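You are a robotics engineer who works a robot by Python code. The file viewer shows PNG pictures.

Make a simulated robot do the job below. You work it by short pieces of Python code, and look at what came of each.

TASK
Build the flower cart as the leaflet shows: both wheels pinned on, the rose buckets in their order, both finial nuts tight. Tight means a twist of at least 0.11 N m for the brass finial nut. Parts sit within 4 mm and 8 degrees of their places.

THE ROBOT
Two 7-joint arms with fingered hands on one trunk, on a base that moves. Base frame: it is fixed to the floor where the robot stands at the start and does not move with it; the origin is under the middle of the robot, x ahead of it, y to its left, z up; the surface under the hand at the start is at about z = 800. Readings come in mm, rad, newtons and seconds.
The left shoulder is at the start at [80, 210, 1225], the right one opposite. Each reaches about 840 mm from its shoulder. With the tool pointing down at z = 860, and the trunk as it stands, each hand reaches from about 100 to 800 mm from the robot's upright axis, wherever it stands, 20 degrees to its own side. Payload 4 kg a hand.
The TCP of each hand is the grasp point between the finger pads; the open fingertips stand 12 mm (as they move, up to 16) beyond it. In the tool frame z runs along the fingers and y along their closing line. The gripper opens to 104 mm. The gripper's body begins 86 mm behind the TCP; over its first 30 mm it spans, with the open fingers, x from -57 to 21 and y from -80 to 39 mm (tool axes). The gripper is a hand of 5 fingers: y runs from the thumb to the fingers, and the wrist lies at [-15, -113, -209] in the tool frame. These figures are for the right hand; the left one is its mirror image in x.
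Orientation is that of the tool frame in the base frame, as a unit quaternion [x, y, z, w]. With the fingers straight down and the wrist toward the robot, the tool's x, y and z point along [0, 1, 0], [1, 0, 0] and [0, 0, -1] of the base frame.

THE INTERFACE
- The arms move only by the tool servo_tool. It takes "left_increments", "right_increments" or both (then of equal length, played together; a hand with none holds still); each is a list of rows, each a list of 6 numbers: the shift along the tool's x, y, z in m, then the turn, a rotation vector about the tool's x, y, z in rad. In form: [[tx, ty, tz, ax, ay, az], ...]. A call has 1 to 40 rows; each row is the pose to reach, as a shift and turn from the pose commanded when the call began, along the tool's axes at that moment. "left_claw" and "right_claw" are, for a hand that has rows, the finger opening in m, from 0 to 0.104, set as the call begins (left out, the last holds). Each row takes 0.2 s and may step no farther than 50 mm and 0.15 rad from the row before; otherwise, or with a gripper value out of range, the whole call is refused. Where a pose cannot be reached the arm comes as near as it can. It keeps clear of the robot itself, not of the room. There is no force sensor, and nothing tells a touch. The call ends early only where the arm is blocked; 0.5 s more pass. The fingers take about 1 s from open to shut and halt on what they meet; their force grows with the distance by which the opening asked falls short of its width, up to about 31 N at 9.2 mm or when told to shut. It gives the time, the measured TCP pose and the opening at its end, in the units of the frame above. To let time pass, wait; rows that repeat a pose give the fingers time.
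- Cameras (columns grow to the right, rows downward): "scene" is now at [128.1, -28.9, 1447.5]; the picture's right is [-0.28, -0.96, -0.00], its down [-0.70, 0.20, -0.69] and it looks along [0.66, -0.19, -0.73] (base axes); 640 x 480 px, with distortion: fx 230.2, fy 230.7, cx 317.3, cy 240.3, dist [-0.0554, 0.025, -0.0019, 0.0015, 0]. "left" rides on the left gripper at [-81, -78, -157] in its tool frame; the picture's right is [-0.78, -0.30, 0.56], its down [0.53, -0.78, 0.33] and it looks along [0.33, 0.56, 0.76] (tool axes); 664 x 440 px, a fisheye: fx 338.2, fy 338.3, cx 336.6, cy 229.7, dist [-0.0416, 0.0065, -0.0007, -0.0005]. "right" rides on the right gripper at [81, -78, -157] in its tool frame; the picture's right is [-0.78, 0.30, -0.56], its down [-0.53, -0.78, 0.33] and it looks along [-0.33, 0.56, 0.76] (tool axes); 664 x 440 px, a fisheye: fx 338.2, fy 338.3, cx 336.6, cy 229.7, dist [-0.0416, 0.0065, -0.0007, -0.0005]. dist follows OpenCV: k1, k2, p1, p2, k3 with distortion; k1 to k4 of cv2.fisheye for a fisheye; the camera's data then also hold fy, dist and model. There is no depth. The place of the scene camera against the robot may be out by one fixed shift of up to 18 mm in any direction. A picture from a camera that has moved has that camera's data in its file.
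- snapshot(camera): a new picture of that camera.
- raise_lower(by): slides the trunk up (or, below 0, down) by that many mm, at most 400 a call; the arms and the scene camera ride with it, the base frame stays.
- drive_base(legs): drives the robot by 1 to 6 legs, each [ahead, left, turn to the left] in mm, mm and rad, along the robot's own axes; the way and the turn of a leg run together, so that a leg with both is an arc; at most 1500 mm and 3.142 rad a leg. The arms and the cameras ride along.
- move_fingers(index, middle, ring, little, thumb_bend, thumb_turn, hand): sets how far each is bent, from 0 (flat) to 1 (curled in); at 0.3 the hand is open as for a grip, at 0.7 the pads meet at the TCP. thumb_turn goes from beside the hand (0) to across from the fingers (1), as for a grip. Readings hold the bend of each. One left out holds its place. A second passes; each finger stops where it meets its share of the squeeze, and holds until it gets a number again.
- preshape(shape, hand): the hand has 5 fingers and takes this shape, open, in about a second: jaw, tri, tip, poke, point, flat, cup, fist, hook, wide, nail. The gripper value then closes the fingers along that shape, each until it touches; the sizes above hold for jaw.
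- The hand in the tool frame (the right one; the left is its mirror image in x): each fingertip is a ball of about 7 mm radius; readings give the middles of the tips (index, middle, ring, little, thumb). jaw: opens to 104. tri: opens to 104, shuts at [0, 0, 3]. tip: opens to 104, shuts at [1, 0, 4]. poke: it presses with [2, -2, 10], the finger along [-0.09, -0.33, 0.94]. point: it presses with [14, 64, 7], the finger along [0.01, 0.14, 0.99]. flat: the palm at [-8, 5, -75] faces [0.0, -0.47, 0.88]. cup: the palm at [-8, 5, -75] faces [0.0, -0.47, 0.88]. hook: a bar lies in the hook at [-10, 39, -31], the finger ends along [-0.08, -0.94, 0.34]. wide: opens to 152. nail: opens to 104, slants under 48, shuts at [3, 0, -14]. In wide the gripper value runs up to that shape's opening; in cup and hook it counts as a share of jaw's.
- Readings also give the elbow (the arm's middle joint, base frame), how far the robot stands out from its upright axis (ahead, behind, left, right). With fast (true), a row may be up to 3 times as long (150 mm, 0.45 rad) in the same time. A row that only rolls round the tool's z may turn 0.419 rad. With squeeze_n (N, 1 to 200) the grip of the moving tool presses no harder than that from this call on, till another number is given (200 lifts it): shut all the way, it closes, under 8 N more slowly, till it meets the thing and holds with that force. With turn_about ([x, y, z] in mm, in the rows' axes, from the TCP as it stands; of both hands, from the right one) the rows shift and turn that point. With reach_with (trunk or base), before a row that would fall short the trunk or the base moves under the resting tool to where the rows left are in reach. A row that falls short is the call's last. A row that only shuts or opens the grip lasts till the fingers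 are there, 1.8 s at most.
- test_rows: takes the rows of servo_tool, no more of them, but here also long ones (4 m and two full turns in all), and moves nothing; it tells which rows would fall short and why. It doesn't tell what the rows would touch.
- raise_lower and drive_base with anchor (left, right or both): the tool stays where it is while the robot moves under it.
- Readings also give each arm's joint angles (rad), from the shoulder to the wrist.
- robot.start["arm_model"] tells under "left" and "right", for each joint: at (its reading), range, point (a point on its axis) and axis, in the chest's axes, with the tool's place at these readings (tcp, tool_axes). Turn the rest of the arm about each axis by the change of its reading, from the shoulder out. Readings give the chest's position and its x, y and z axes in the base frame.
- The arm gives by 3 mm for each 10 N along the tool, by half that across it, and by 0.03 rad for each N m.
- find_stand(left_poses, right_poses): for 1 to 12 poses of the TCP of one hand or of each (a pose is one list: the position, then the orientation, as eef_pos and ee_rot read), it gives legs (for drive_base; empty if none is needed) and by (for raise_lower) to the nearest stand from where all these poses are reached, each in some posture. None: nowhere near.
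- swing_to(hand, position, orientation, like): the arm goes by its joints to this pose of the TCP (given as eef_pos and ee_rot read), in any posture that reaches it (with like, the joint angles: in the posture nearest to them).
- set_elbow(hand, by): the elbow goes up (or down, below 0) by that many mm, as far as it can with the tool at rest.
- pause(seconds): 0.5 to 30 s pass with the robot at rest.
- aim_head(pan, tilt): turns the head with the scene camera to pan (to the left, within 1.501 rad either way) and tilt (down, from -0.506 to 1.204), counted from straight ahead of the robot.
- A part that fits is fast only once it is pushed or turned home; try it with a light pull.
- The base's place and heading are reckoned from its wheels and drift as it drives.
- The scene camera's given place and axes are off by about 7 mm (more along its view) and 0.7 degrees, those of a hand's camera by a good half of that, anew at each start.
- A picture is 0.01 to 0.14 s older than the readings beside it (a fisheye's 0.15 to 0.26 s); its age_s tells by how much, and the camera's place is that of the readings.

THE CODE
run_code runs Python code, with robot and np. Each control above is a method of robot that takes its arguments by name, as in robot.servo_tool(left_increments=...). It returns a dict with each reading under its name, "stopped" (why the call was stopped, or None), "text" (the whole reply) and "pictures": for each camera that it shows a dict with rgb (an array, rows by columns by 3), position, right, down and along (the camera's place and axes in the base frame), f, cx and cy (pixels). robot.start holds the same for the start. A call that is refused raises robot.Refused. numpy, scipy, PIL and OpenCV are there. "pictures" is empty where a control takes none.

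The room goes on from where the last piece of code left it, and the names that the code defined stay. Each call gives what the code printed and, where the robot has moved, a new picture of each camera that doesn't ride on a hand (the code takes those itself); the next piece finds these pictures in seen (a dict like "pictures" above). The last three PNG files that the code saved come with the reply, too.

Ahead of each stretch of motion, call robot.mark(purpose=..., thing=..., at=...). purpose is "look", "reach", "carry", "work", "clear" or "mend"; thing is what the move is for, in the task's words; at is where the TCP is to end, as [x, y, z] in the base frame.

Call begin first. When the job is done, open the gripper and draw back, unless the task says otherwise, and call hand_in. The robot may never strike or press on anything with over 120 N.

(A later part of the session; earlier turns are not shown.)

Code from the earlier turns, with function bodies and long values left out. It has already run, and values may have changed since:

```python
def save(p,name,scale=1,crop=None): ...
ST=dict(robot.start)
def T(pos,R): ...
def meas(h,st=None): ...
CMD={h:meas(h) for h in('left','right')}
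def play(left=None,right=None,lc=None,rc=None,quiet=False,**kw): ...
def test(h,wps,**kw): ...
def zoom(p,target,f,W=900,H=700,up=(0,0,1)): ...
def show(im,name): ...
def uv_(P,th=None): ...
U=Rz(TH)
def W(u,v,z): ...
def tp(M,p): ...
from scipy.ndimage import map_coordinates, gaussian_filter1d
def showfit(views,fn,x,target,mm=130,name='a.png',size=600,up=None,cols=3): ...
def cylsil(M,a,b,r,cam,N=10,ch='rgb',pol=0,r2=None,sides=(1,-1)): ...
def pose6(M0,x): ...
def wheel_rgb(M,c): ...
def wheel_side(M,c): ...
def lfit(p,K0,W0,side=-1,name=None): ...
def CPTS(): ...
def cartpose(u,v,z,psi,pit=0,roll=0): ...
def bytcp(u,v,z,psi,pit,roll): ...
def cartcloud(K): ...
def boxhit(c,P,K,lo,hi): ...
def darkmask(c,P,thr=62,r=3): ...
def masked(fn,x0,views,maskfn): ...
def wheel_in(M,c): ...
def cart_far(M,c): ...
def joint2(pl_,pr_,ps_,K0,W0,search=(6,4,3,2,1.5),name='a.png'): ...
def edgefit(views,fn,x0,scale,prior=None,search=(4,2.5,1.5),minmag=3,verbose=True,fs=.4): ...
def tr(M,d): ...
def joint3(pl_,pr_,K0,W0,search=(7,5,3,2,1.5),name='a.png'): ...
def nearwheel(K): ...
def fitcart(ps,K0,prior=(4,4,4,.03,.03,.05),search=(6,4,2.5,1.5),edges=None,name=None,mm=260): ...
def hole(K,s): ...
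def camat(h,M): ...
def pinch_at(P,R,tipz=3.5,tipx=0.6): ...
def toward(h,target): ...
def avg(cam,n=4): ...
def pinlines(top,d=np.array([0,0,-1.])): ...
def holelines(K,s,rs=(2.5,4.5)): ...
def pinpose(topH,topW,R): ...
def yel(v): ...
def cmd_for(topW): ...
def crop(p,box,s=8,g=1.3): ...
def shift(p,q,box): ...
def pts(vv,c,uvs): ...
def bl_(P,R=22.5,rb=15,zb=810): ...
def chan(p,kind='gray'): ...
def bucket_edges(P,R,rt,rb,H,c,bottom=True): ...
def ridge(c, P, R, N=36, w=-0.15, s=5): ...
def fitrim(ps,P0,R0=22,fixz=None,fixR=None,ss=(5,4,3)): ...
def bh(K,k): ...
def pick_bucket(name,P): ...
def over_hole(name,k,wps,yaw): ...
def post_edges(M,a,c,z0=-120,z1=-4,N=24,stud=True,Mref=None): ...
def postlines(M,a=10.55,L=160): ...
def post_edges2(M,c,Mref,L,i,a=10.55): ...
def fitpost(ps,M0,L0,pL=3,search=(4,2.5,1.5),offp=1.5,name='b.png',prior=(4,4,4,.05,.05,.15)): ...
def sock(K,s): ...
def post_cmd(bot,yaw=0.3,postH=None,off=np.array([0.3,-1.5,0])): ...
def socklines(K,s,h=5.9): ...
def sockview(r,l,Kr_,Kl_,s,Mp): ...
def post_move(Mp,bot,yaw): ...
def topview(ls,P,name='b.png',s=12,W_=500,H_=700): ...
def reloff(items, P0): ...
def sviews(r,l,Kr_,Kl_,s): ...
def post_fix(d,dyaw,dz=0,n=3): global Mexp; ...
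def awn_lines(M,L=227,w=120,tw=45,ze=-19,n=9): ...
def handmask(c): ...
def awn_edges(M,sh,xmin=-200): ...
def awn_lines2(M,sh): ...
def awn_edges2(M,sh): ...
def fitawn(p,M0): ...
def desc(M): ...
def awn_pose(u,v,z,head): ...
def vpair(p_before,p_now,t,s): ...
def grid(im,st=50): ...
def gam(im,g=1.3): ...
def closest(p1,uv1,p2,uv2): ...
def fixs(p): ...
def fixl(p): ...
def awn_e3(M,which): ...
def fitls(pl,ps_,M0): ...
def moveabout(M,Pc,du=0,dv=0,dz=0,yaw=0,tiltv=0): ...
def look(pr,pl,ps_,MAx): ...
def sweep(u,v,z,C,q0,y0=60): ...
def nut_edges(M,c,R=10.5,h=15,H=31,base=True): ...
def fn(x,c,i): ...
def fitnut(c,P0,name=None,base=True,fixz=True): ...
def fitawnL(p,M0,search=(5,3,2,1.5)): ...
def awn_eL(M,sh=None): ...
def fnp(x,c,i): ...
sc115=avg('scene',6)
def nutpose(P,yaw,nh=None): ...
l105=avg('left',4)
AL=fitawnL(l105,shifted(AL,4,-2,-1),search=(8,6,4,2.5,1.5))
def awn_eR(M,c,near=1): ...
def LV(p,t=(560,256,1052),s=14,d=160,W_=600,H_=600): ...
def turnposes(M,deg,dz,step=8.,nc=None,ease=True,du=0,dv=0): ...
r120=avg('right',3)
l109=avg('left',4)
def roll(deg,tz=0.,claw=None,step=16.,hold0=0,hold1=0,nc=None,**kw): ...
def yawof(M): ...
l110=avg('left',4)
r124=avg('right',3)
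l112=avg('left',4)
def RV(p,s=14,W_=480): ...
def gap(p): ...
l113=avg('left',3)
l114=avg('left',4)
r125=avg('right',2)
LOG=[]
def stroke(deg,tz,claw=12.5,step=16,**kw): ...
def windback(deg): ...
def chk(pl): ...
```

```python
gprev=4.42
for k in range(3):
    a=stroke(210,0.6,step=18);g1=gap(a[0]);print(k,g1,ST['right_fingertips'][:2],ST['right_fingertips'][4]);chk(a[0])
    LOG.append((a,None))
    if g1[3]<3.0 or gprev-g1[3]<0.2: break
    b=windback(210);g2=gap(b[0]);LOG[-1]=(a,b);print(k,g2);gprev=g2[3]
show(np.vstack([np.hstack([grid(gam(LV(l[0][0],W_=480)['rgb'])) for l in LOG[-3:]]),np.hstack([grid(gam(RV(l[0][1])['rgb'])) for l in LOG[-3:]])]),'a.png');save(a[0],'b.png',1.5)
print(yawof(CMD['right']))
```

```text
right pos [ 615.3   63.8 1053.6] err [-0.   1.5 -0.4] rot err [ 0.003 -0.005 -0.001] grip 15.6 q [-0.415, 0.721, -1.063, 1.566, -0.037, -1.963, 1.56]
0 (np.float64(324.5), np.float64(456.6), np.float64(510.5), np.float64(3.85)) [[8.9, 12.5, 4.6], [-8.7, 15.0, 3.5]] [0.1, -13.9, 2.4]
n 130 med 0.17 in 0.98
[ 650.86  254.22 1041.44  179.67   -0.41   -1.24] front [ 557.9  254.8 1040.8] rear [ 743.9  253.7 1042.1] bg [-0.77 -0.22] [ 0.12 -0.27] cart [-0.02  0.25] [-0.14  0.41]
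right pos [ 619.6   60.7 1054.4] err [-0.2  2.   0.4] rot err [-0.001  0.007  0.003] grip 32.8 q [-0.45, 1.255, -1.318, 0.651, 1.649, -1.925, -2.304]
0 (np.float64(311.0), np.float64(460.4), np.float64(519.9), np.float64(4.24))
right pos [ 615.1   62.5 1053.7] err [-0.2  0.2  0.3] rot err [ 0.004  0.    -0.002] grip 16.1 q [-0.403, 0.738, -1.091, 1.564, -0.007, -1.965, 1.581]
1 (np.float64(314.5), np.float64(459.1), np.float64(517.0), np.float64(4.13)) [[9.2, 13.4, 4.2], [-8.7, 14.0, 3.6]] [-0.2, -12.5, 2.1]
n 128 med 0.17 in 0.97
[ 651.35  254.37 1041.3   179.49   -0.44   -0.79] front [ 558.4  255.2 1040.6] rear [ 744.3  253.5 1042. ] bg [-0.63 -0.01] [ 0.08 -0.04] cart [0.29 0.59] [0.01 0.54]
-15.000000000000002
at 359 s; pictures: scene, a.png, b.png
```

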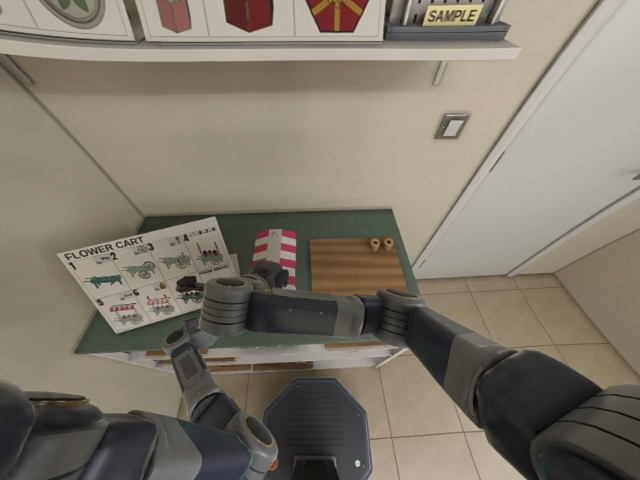

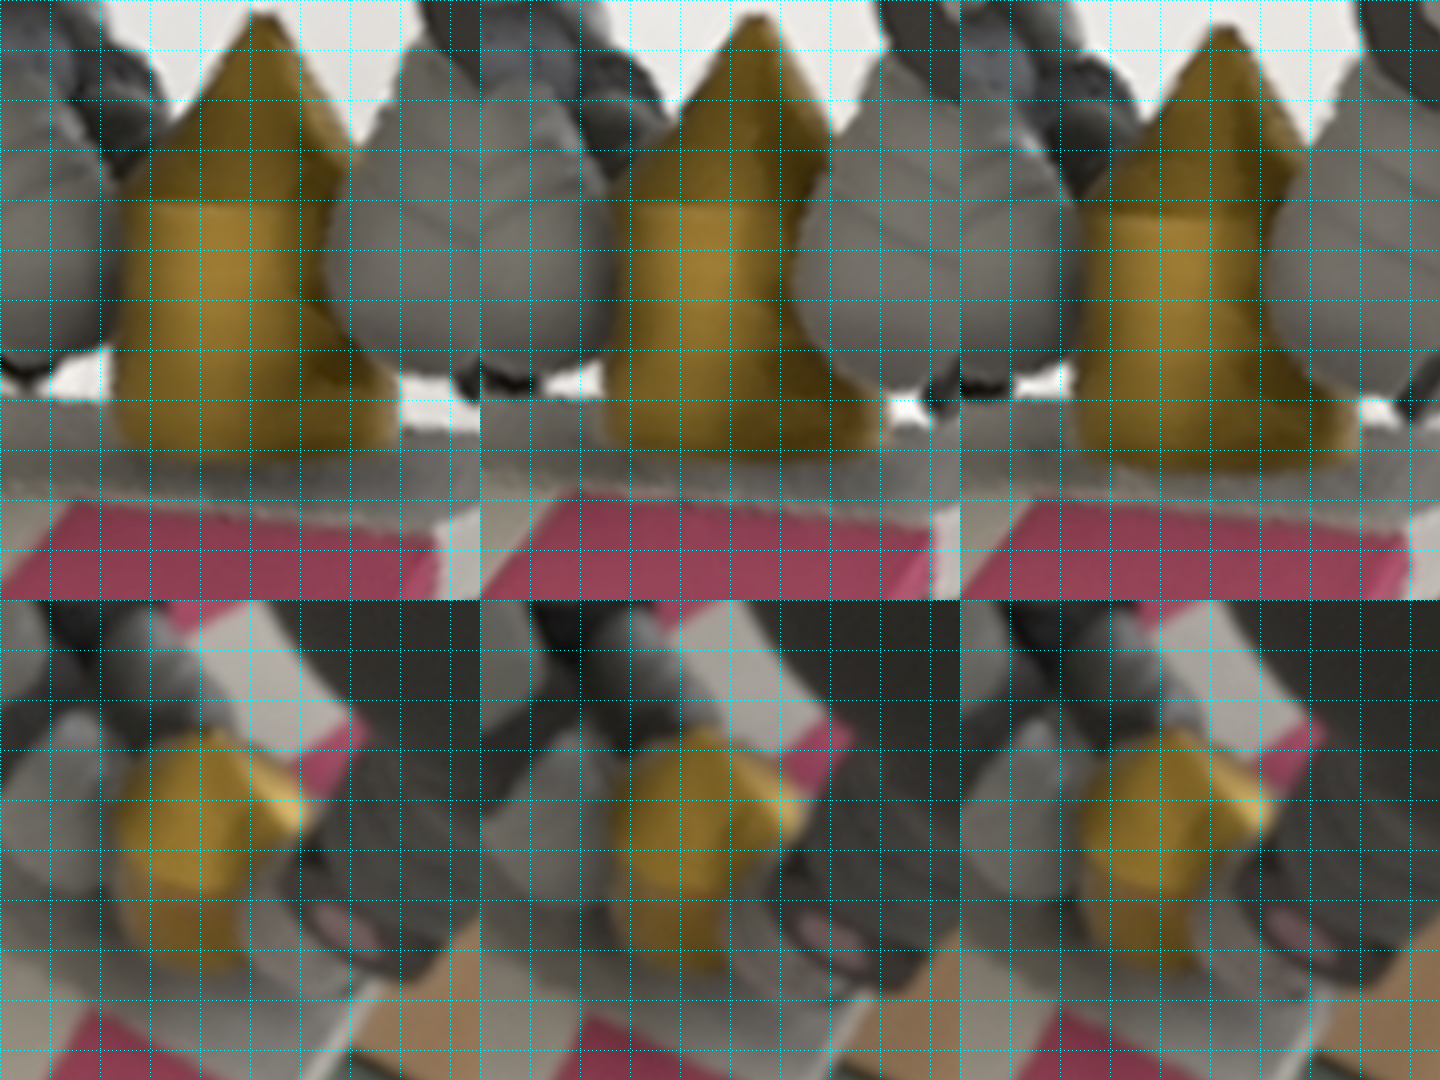

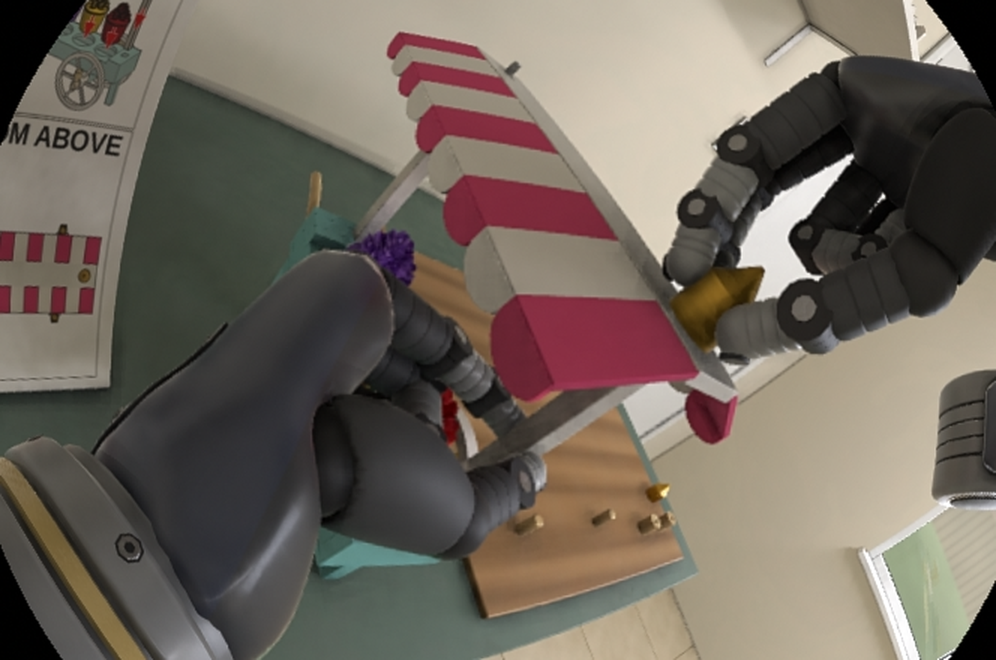

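```python
def nut_edgesL(M,c,h=17.8,H=33.0,R=10.2):
    cl=tp(np.linalg.inv(M),c['position']);a0=np.arctan2(cl[1],cl[0]);Rm=M[:3,:3]
    t=a0+np.linspace(-0.75,0.1,10);n=np.c_[np.cos(t),np.sin(t),0*t];P=n*R+[0,0,h]
    E=[(P@Rm.T+M[:3,3],(P-[0,0,1])@Rm.T+M[:3,3],np.c_[-np.sin(t),np.cos(t),0*t]@Rm.T,'rgb',0)]
    E+=cylsil(M,(0,0,h+7),(0,0,h+12),R*(1-7/(H-h)),c,8,r2=R*(1-12/(H-h)))
    return E
def nutgap(pl,end=93,z0=2.,ref=None,A0=None):
    q=dict(l105 if ref is None else ref);q['rgb']=pl['rgb']
    A0=AL if A0 is None else A0
    y,_=edgefit([q],lambda y,c,i:awn_eL(pose6(A0,y)),np.zeros(6),[1,1,1,.01,.01,.01],search=(6,4,2.5,1.5),prior=[20,20,20,.02,.05,.05],verbose=False);A_=pose6(A0,y)
    Ph=tp(A_,[end,0,0]);d=Ph-q['position'];d[2]=0;d/=np.linalg.norm(d);n=np.array([d[1],-d[0],0])
    fn=lambda x,c,i:nut_edgesL(T(Ph+n*x[0]+[0,0,x[1]],U),c)
    x,_=edgefit([q],fn,[0,z0],[1,1],search=(4,2.5,1.5),verbose=False)
    return round(x[1],2),round(x[0],2),round(Ph[2],2),round(uv_(Ph)[1],1)
seq=[('l109',l109),('l110',l110),('l113',l113),('l114',l114)]+[(f'{i}{j}',LOG[i][j][0]) for i in range(len(LOG)) for j in (0,1) if LOG[i][j] is not None]
for n_,p in seq: print(n_,nutgap(p))
```

```text
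l109 (np.float64(3.0), np.float64(0.17), np.float64(1040.2), np.float64(255.3))
l110 (np.float64(3.0), np.float64(0.23), np.float64(1039.91), np.float64(256.0))
l113 (np.float64(2.54), np.float64(0.07), np.float64(1039.83), np.float64(254.9))
l114 (np.float64(2.37), np.float64(1.55), np.float64(1039.85), np.float64(255.4))
00 (np.float64(2.04), np.float64(-0.23), np.float64(1039.89), np.float64(254.5))
01 (np.float64(2.0), np.float64(-0.44), np.float64(1040.01), np.float64(254.9))
10 (np.float64(1.34), np.float64(-0.65), np.float64(1040.34), np.float64(255.4))
11 (np.float64(1.36), np.float64(-0.81), np.float64(1040.48), np.float64(255.5))
20 (np.float64(0.81), np.float64(-0.99), np.float64(1040.77), np.float64(254.8))
21 (np.float64(0.66), np.float64(0.39), np.float64(1040.52), np.float64(255.8))
30 (np.float64(129.11), np.float64(7.35), np.float64(1040.59), np.float64(255.2))
at 359 s; pictures: none, as the robot has not moved
```

```python
b=windback(190);LOG[-1]=(LOG[-1][0],b);print(nutgap(b[0],z0=0.3))
sc_a=avg('scene',4)
a=stroke(110,0.3,step=10)
print(ST['right_fingertips'],ST['right_grip_width'],ST['left_fingertips'][0],ST['left_fingertips'][4]);chk(a[0]);LOG.append((a,None))
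print(yawof(CMD['right']),yawof(meas('right')))
show(np.vstack([np.hstack([grid(gam(LV(p,W_=480)['rgb'])) for p in (b[0],a[0],l112)]),np.hstack([grid(gam(RV(p)['rgb'])) for p in (b[1],a[1],r124)])]),'a.png');save(a[0],'b.png',1.5);save(a[1],'c.png',1.5)
```

```text
right pos [ 618.4   60.6 1053.1] err [-0.9  2.8 -0.3] rot err [0.006 0.002 0.006] grip 30.9 q [-0.304, 1.213, -1.307, 0.808, 1.724, -1.78, -1.977]
(np.float64(0.12), np.float64(0.26), np.float64(1040.47), np.float64(255.8))
right pos [ 614.3   59.8 1052.5] err [-0.1  1.3 -0.6] rot err [-0.     0.004 -0.001] grip 14.8 q [0.23, 0.85, -1.435, 1.752, 0.73, -1.161, 0.229]
[[8.6, 11.3, 5.1], [-8.9, 14.1, 4.3], [-25.0, -3.5, -66.4], [-36.7, -6.2, -69.9], [-0.7, -13.1, 1.6]] 14.8 [-1.8, 9.3, 2.9] [-2.3, -10.6, 2.1]
n 132 med 0.18 in 0.97
[ 651.47  252.21 1041.22  178.28   -0.49   -1.32] front [ 558.5  255.  1040.4] rear [ 744.4  249.4 1042. ] bg [-1.04  0.05] [0.02 0.12] cart [0.03 0.69] [0.29 0.9 ]
65.00000000000006 64.96781775748197
at 367 s; pictures: scene, a.png, b.png, c.png
```

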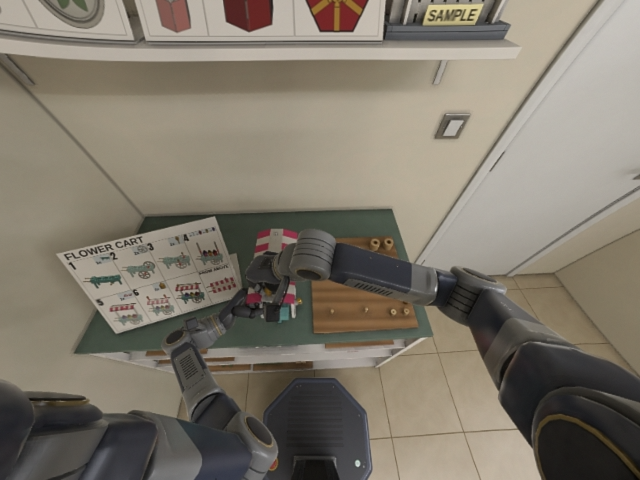

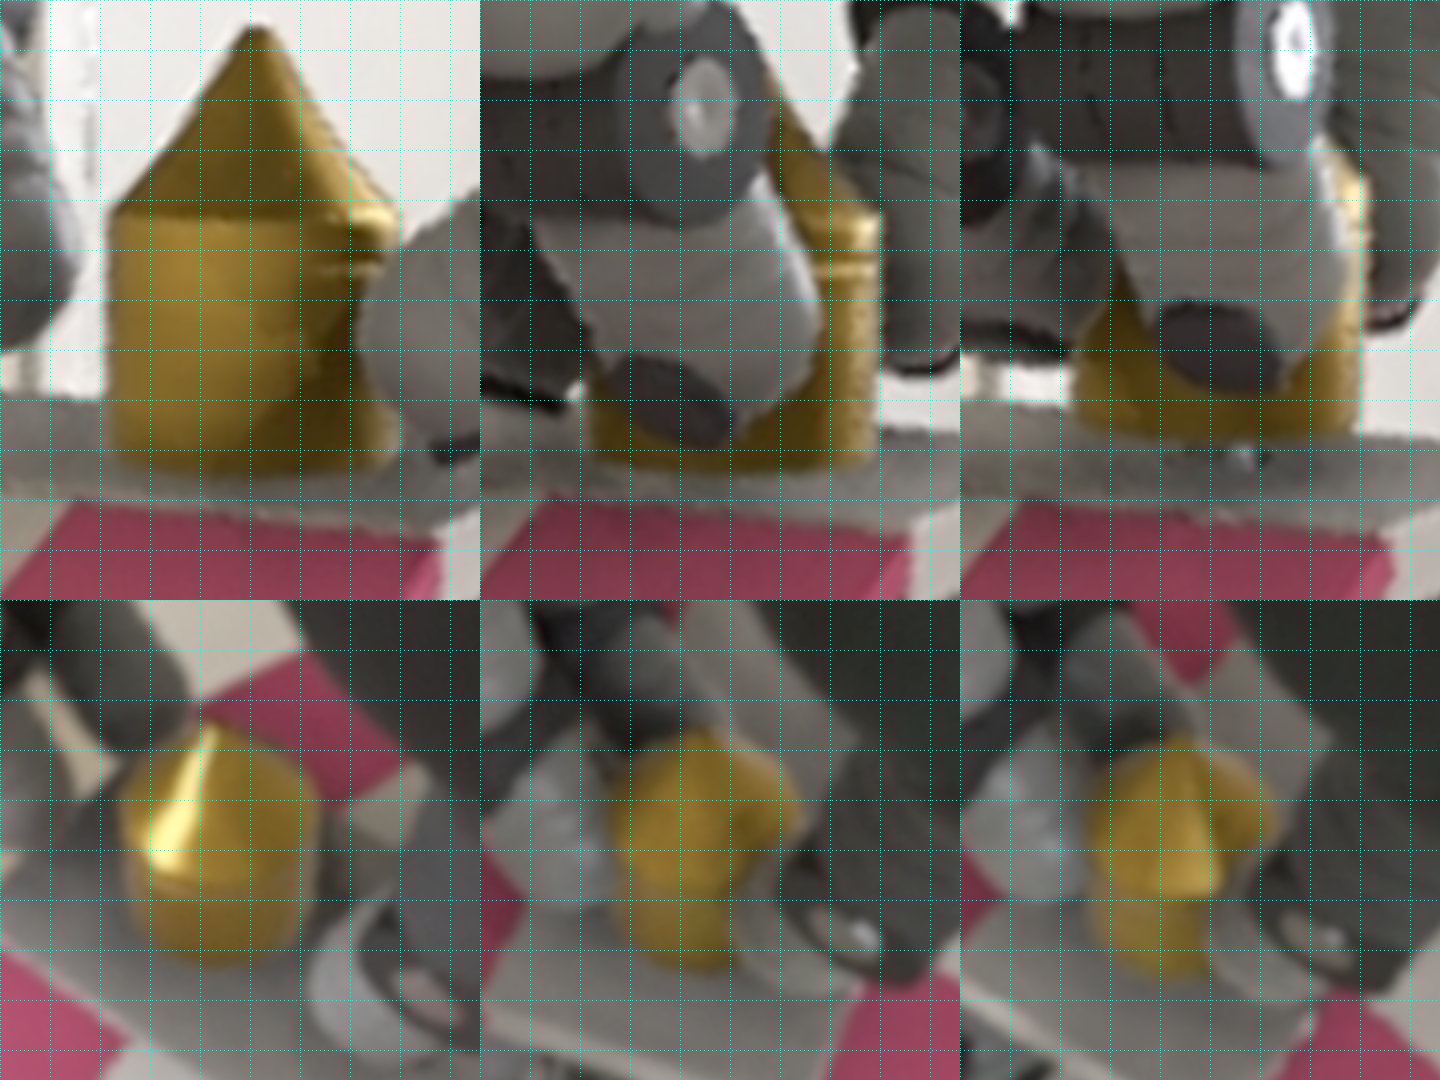

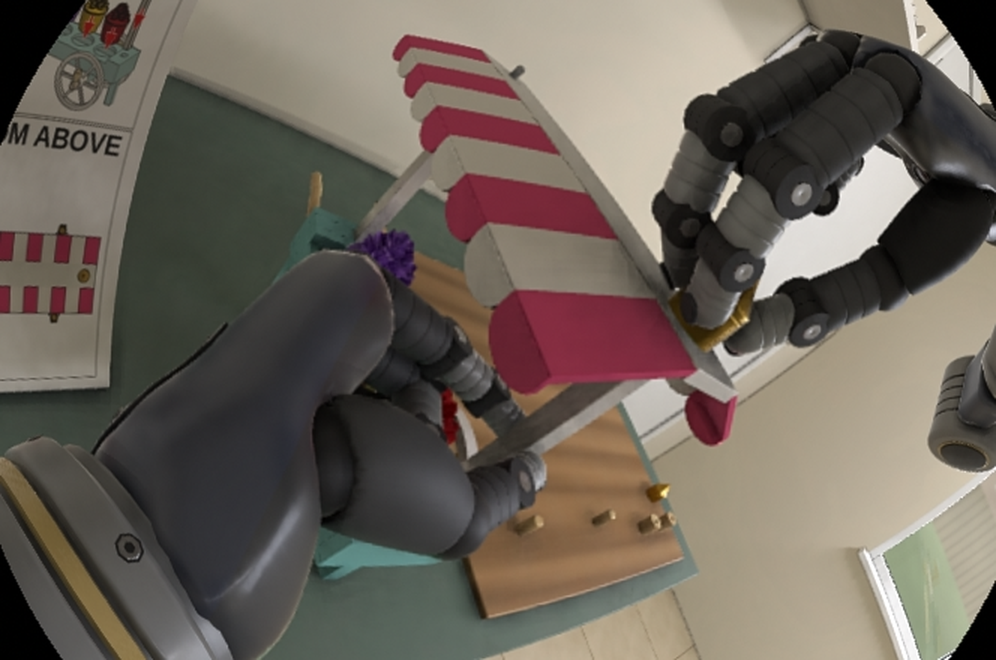

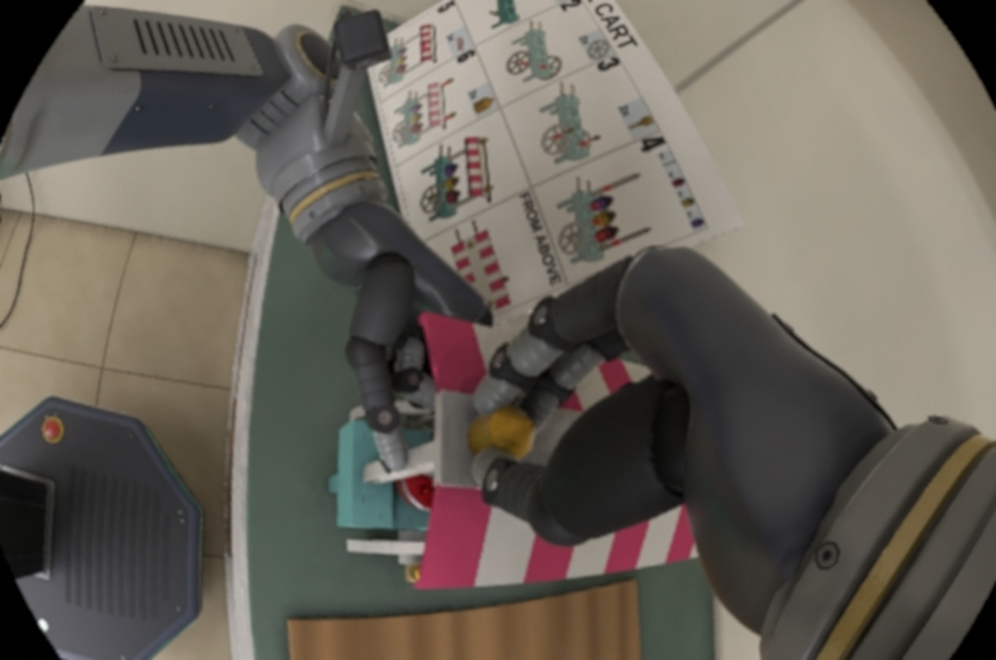

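```python
def PV(p):
    q=dict(l105);q['rgb']=p['rgb'];return zoom(q,W(560,256,975),170*9,W=500,H=600)
show(np.hstack([gam(PV(p)['rgb'],1.5) for p in (l105,b[0],a[0])]),'a.png')
def postyaw(p):
    im=PV(p)['rgb'].astype(float).mean(2);out=[]
    for y0 in (170,230):
        pr=im[y0:y0+40].mean(0);d=gaussian_filter1d(pr,4,order=1);out.append([(int(i),round(d[i],1)) for i in range(150,380) if abs(d[i])>0.7 and abs(d[i])>=abs(d[i-1]) and abs(d[i])>abs(d[i+1])])
    return out
for p in (l105,b[0],a[0]): print(postyaw(p))
for nm,box in (('thumb',(312,298,350,335)),('index',(315,235,350,280)),('idxknuckle',(350,195,385,235))):
    print(nm,[shift(r124,p,box)[0] for p in (r120,LOG[0][0][1],LOG[2][0][1],LOG[3][0][1],a[1])])
for nm,box in (('Lthumb',(325,298,366,335)),('Lindex',(300,235,335,275))):
    print(nm,[shift(l105,p,box)[0] for p in (l110,LOG[2][0][0],LOG[3][0][0],b[0],a[0])])
```

```text
[[(159, np.float64(1.0)), (181, np.float64(-3.6)), (265, np.float64(5.3)), (307, np.float64(-2.9))], [(181, np.float64(-2.7)), (262, np.float64(6.3)), (304, np.float64(-2.6))]]
[[(171, np.float64(0.9)), (186, np.float64(-4.4)), (270, np.float64(6.3)), (312, np.float64(-3.1))], [(150, np.float64(3.1)), (187, np.float64(-3.5)), (267, np.float64(6.8)), (310, np.float64(-2.8))]]
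[[(185, np.float64(-4.4)), (268, np.float64(6.4)), (311, np.float64(-3.1))], [(185, np.float64(-3.1)), (266, np.float64(6.4)), (308, np.float64(-2.2))]]
thumb [array([ 0.15, -1.24], dtype=float32), array([-0.97,  0.89], dtype=float32), array([-0.4 , -0.12], dtype=float32), array([-0.24, -1.99], dtype=float32), array([1.67, 1.65], dtype=float32)]
index [array([0.6 , 0.35], dtype=float32), array([0.96, 0.85], dtype=float32), array([-0.05,  1.7 ], dtype=float32), array([ 1.02, -1.15], dtype=float32), array([-0.66,  1.86], dtype=float32)]
idxknuckle [array([ 0.07, -0.31], dtype=float32), array([0.4 , 0.87], dtype=float32), array([-0.21,  2.29], dtype=float32), array([ 0.55, -0.11], dtype=float32), array([-0.4 ,  1.64], dtype=float32)]
Lthumb [array([0.44, 0.77], dtype=float32), array([2.47, 0.2 ], dtype=float32), array([2.09, 0.21], dtype=float32), array([1.86, 0.21], dtype=float32), array([ 1.86, -0.08], dtype=float32)]
Lindex [array([-0.07,  0.43], dtype=float32), array([ 1.25, -0.08], dtype=float32), array([ 1.24, -0.16], dtype=float32), array([ 1.29, -0.16], dtype=float32), array([ 1.13, -0.32], dtype=float32)]
at 367 s; pictures: a.png
```

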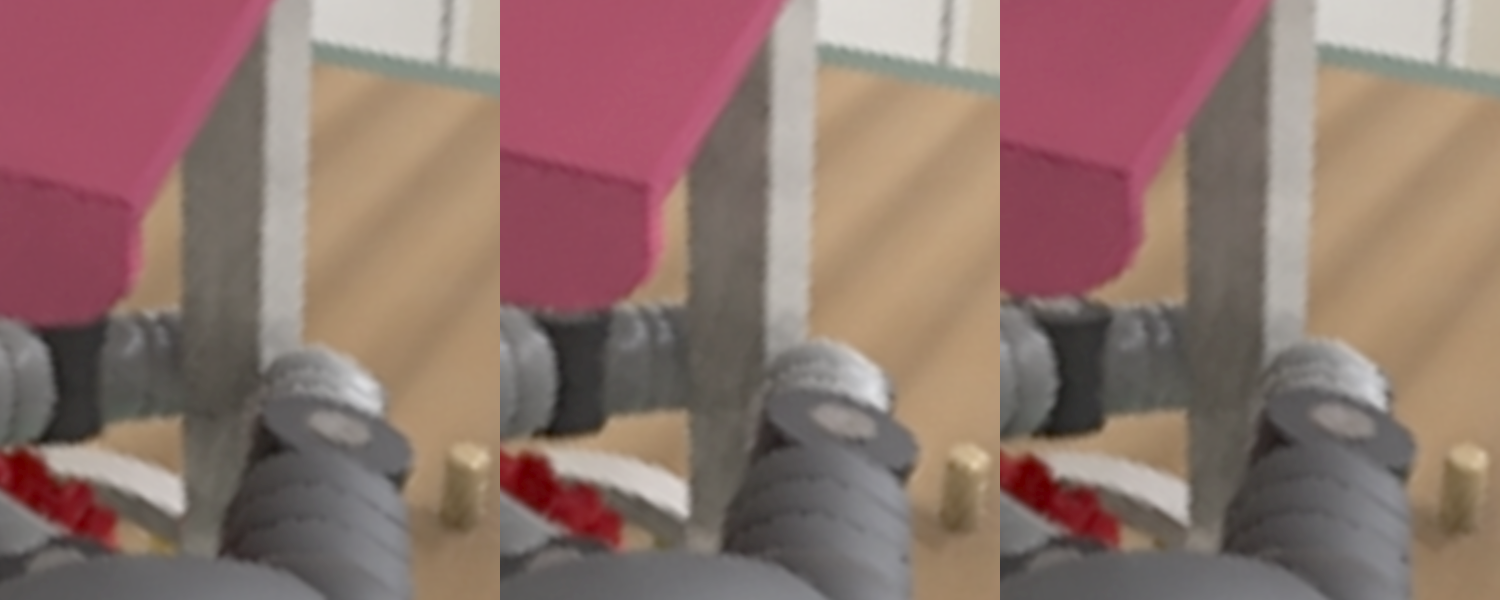

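```python
a1=a
roll(40,step=7,hold1=1);a2=(avg('left',3),avg('right',3))
print(ST['right_fingertips'],ST['right_grip_width']);chk(a2[0]);print(postyaw(a2[0]))
def lag(p,ref=r124):
    return [(nm,shift(ref,p,box)[0]) for nm,box in (('thumb',(312,298,350,335)),('index',(315,235,350,280)),('idxknuckle',(350,195,385,235)))]
print(lag(a2[1]))
show(np.vstack([np.hstack([grid(gam(LV(p,W_=480)['rgb'])) for p in (a1[0],a2[0],l112)]),np.hstack([grid(gam(RV(p)['rgb'])) for p in (a1[1],a2[1],r124)])]),'a.png');save(a2[0],'b.png',1.5);save(a2[1],'c.png',1.5)
```

```text
right pos [ 613.2   62.1 1053.3] err [-1.   1.5  0.2] rot err [ 0.002 -0.004 -0.003] grip 13.1 q [-0.005, 0.735, -1.363, 1.792, 0.187, -1.545, 1.018]
[[7.5, 11.2, 3.4], [-7.9, 14.8, 4.7], [-24.6, -3.6, -64.9], [-36.7, -6.2, -69.9], [2.6, -13.9, 1.6]] 13.1
n 126 med 0.14 in 0.98
[ 651.11  248.62 1042.26  177.75   -1.09   -2.67] front [ 558.2  252.3 1040.5] rear [ 744.  245. 1044.] bg [-1.86  0.13] [-0.24  0.2 ] cart [-2.76 -1.42] [7.59 2.19]
[[(151, np.float64(2.0)), (192, np.float64(-4.1)), (273, np.float64(5.5)), (315, np.float64(-2.4))], [(189, np.float64(-3.1)), (270, np.float64(5.9)), (312, np.float64(-2.4))]]
[('thumb', array([-3.23, -1.25], dtype=float32)), ('index', array([0.19, 4.57], dtype=float32)), ('idxknuckle', array([-0.27,  3.82], dtype=float32))]
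at 369 s; pictures: scene, a.png, b.png, c.png
```

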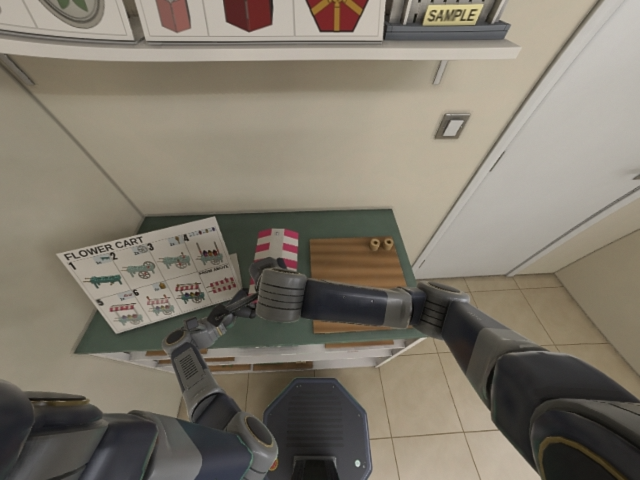

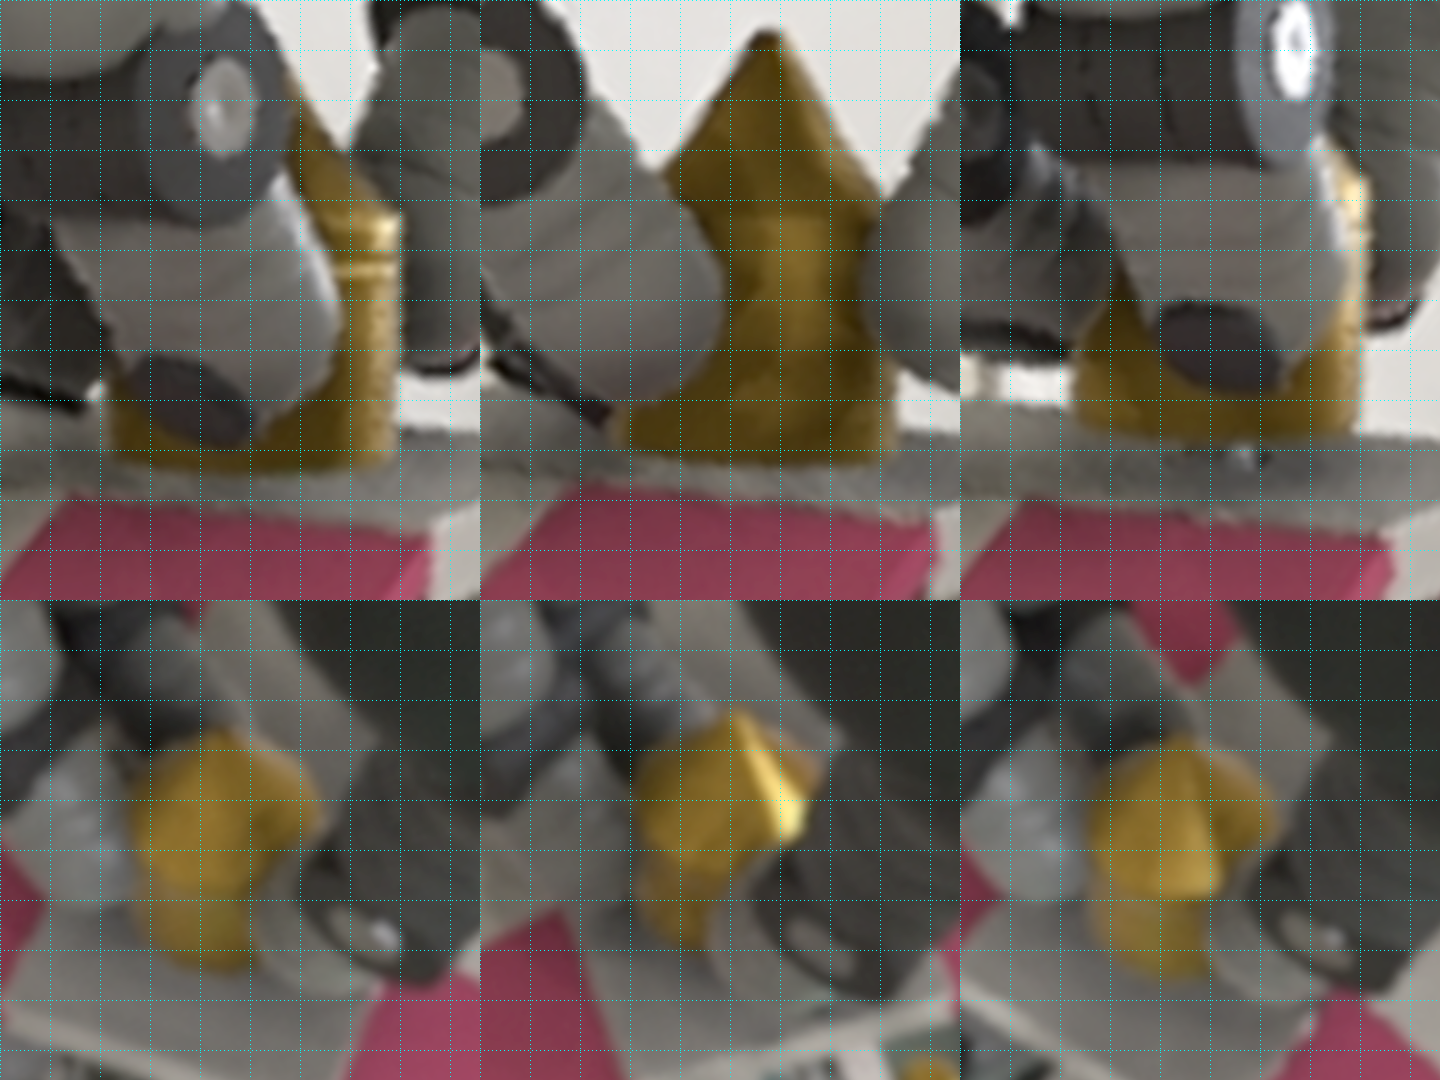

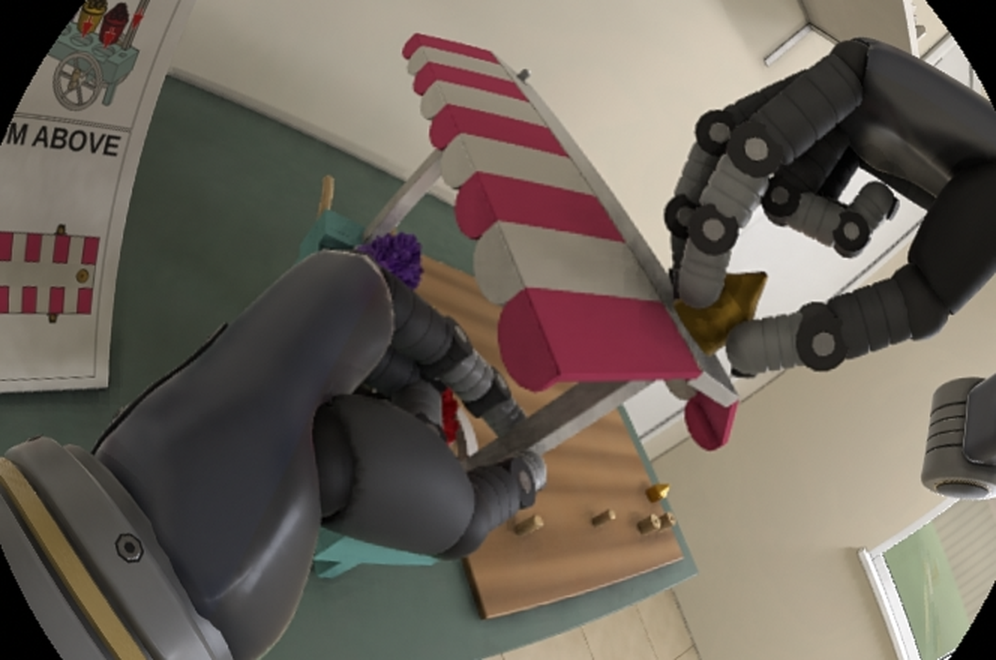

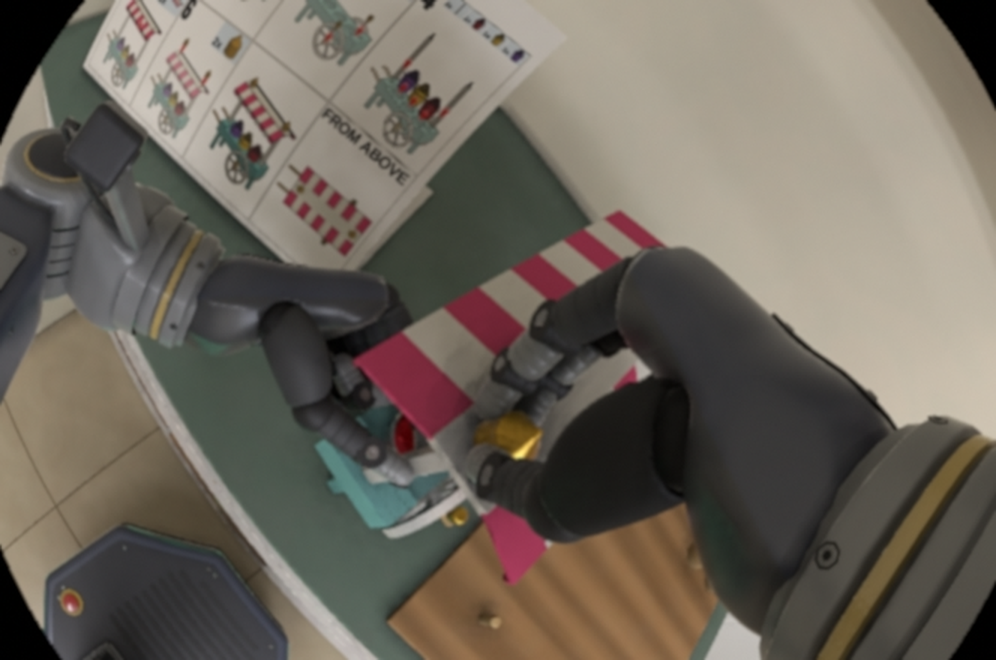

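```python
roll(-55,tz=-0.8,claw=32,hold0=2,step=16,hold1=1);b2=(avg('left',3),avg('right',3))
chk(b2[0]);print(nutgap(b2[0],z0=0.),postyaw(b2[0]))
def nut_in_tool(pr,x0=(-1,3,14.)):
    M=meas('right',pr['st'])
    fn=lambda x,c,i:nut_edges(T(tp(M,[x[0],x[1],x0[2]]),U),c,10.2,17.8)
    x,_=edgefit([pr],fn,x0[:2],[1,1],search=(7,5,3,2,1.5));return x,fn
x,fn_=nut_in_tool(b2[1]);print(x)
showfit([b2[1]],fn_,x,tp(meas('right'),[0,2,4]),mm=80,size=600,up=(0,0,1),name='a.png')
save(b2[0],'b.png',1.5);save(b2[1],'c.png',1.5)
```

```text
right pos [ 614.6   58.3 1053.5] err [-0.3  0.4 -0.4] rot err [-0.002 -0.001  0.005] grip 32.9 q [0.243, 0.916, -1.433, 1.676, 0.995, -1.103, -0.126]
n 130 med 0.21 in 0.95
[ 651.61  249.83 1041.68  178.05   -0.49   -2.21] front [ 558.7  253.  1040.9] rear [ 744.6  246.7 1042.5] bg [-0.85 -0.15] [0.23 0.1 ] cart [-0.89 -0.54] [6.62 2.42]
(np.float64(-0.25), np.float64(-1.4), np.float64(1040.88), np.float64(253.0)) [[(188, np.float64(-4.5)), (270, np.float64(6.4)), (314, np.float64(-3.9))], [(188, np.float64(-3.1)), (268, np.float64(6.0)), (310, np.float64(-2.3))]]
n 55 med 0.32 in 0.71
[-1.195  1.581]
at 372 s; pictures: scene, a.png, b.png, c.png
```

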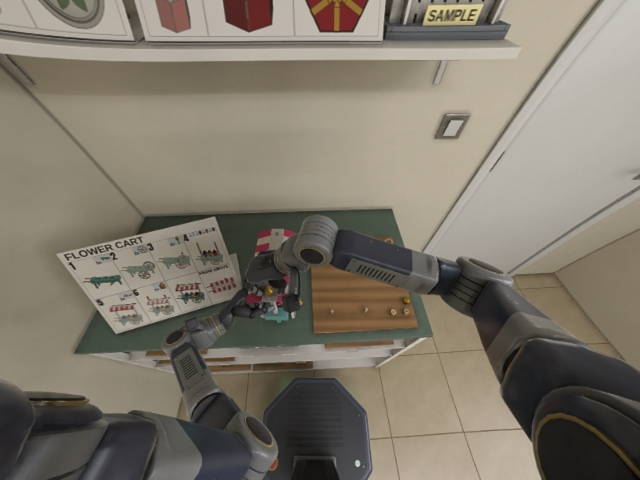

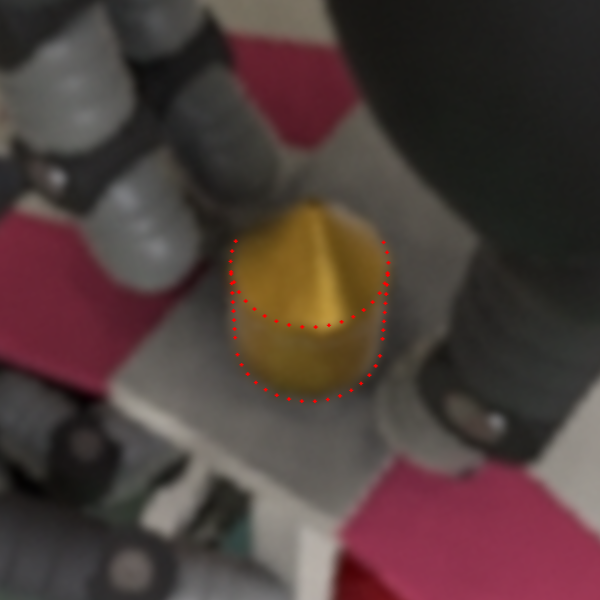

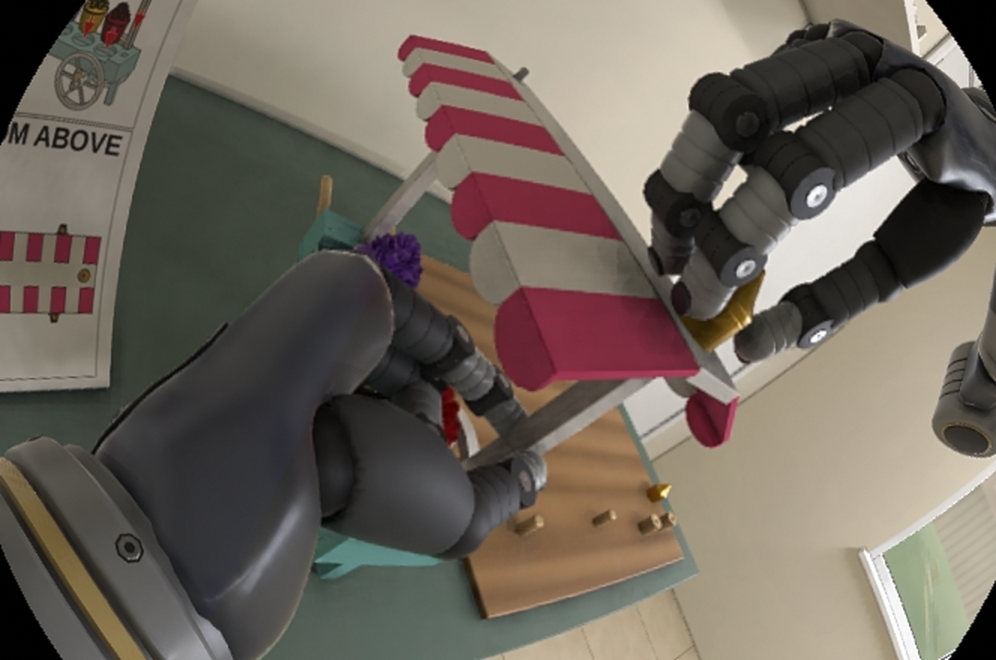

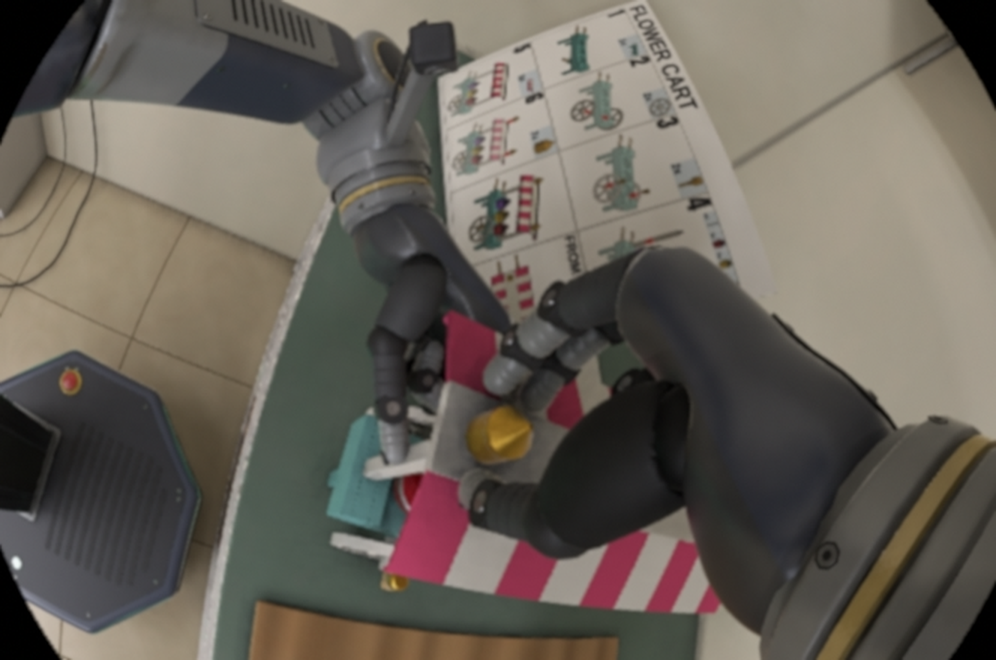

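```python
RT=CMD['right']@T([-1.5,-1.6,0],np.eye(3))
play(right=[RT]*3,rc=8.5)
c0=(avg('left',3),avg('right',3));print(ST['right_fingertips']);chk(c0[0])
NC=np.array([0.,3.5,0])
roll(24,step=6,hold1=0);c1=(avg('left',3),avg('right',3));print(ST['right_fingertips']);chk(c1[0]);print(postyaw(c0[0]),postyaw(c1[0]));print(lag(c1[1],c0[1]))
show(np.vstack([np.hstack([grid(gam(LV(p,W_=480)['rgb'])) for p in (b2[0],c0[0],c1[0])]),np.hstack([grid(gam(RV(p)['rgb'])) for p in (b2[1],c0[1],c1[1])])]),'a.png');save(c1[0],'b.png',1.5);save(c1[1],'c.png',1.5)
```

```text
right pos [ 613.7   55.2 1053.9] err [-1.7 -0.6  0. ] rot err [0. 0. 0.] grip 15.1 q [0.255, 0.927, -1.445, 1.681, 1.005, -1.094, -0.12]
[[8.8, 14.3, 3.4], [-8.9, 14.6, 3.0], [-24.6, -6.5, -60.5], [-37.0, -7.1, -66.2], [-0.4, -13.4, 1.7]]
n 134 med 0.21 in 0.96
[ 651.28  250.19 1041.96  177.87   -0.54   -2.13] front [ 558.4  253.6 1041.1] rear [ 744.2  246.7 1042.8] bg [-1.1 -0.3] [0.12 0.15] cart [-0.85 -0.39] [6.31 2.38]
right pos [ 613.6   57.4 1053.8] err [-0.7  0.7 -0.1] rot err [-0.001 -0.002  0.001] grip 14.5 q [0.216, 0.815, -1.438, 1.796, 0.579, -1.225, 0.422]
[[9.1, 12.0, 3.5], [-8.4, 16.3, 2.6], [-25.3, -3.2, -65.7], [-37.0, -6.4, -69.5], [-3.2, -11.8, 1.7]]
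n 128 med 0.15 in 0.97
[ 651.92  248.32 1041.27  176.88   -0.32   -2.01] front [ 559.1  253.4 1040.7] rear [ 744.8  243.3 1041.8] bg [-1.56  0.46] [-0.16  0.26] cart [-0.54 -0.11] [5.9  2.52]
[[(189, np.float64(-4.4)), (271, np.float64(6.5)), (314, np.float64(-3.7))], [(188, np.float64(-3.3)), (269, np.float64(5.9)), (312, np.float64(-2.6))]] [[(188, np.float64(-4.4)), (268, np.float64(6.4)), (311, np.float64(-3.5))], [(187, np.float64(-3.1)), (266, np.float64(6.1)), (310, np.float64(-2.2))]]
[('thumb', array([5.35, 1.23], dtype=float32)), ('index', array([-1.96,  1.98], dtype=float32)), ('idxknuckle', array([-2.68,  0.58], dtype=float32))]
at 375 s; pictures: scene, a.png, b.png, c.png
```

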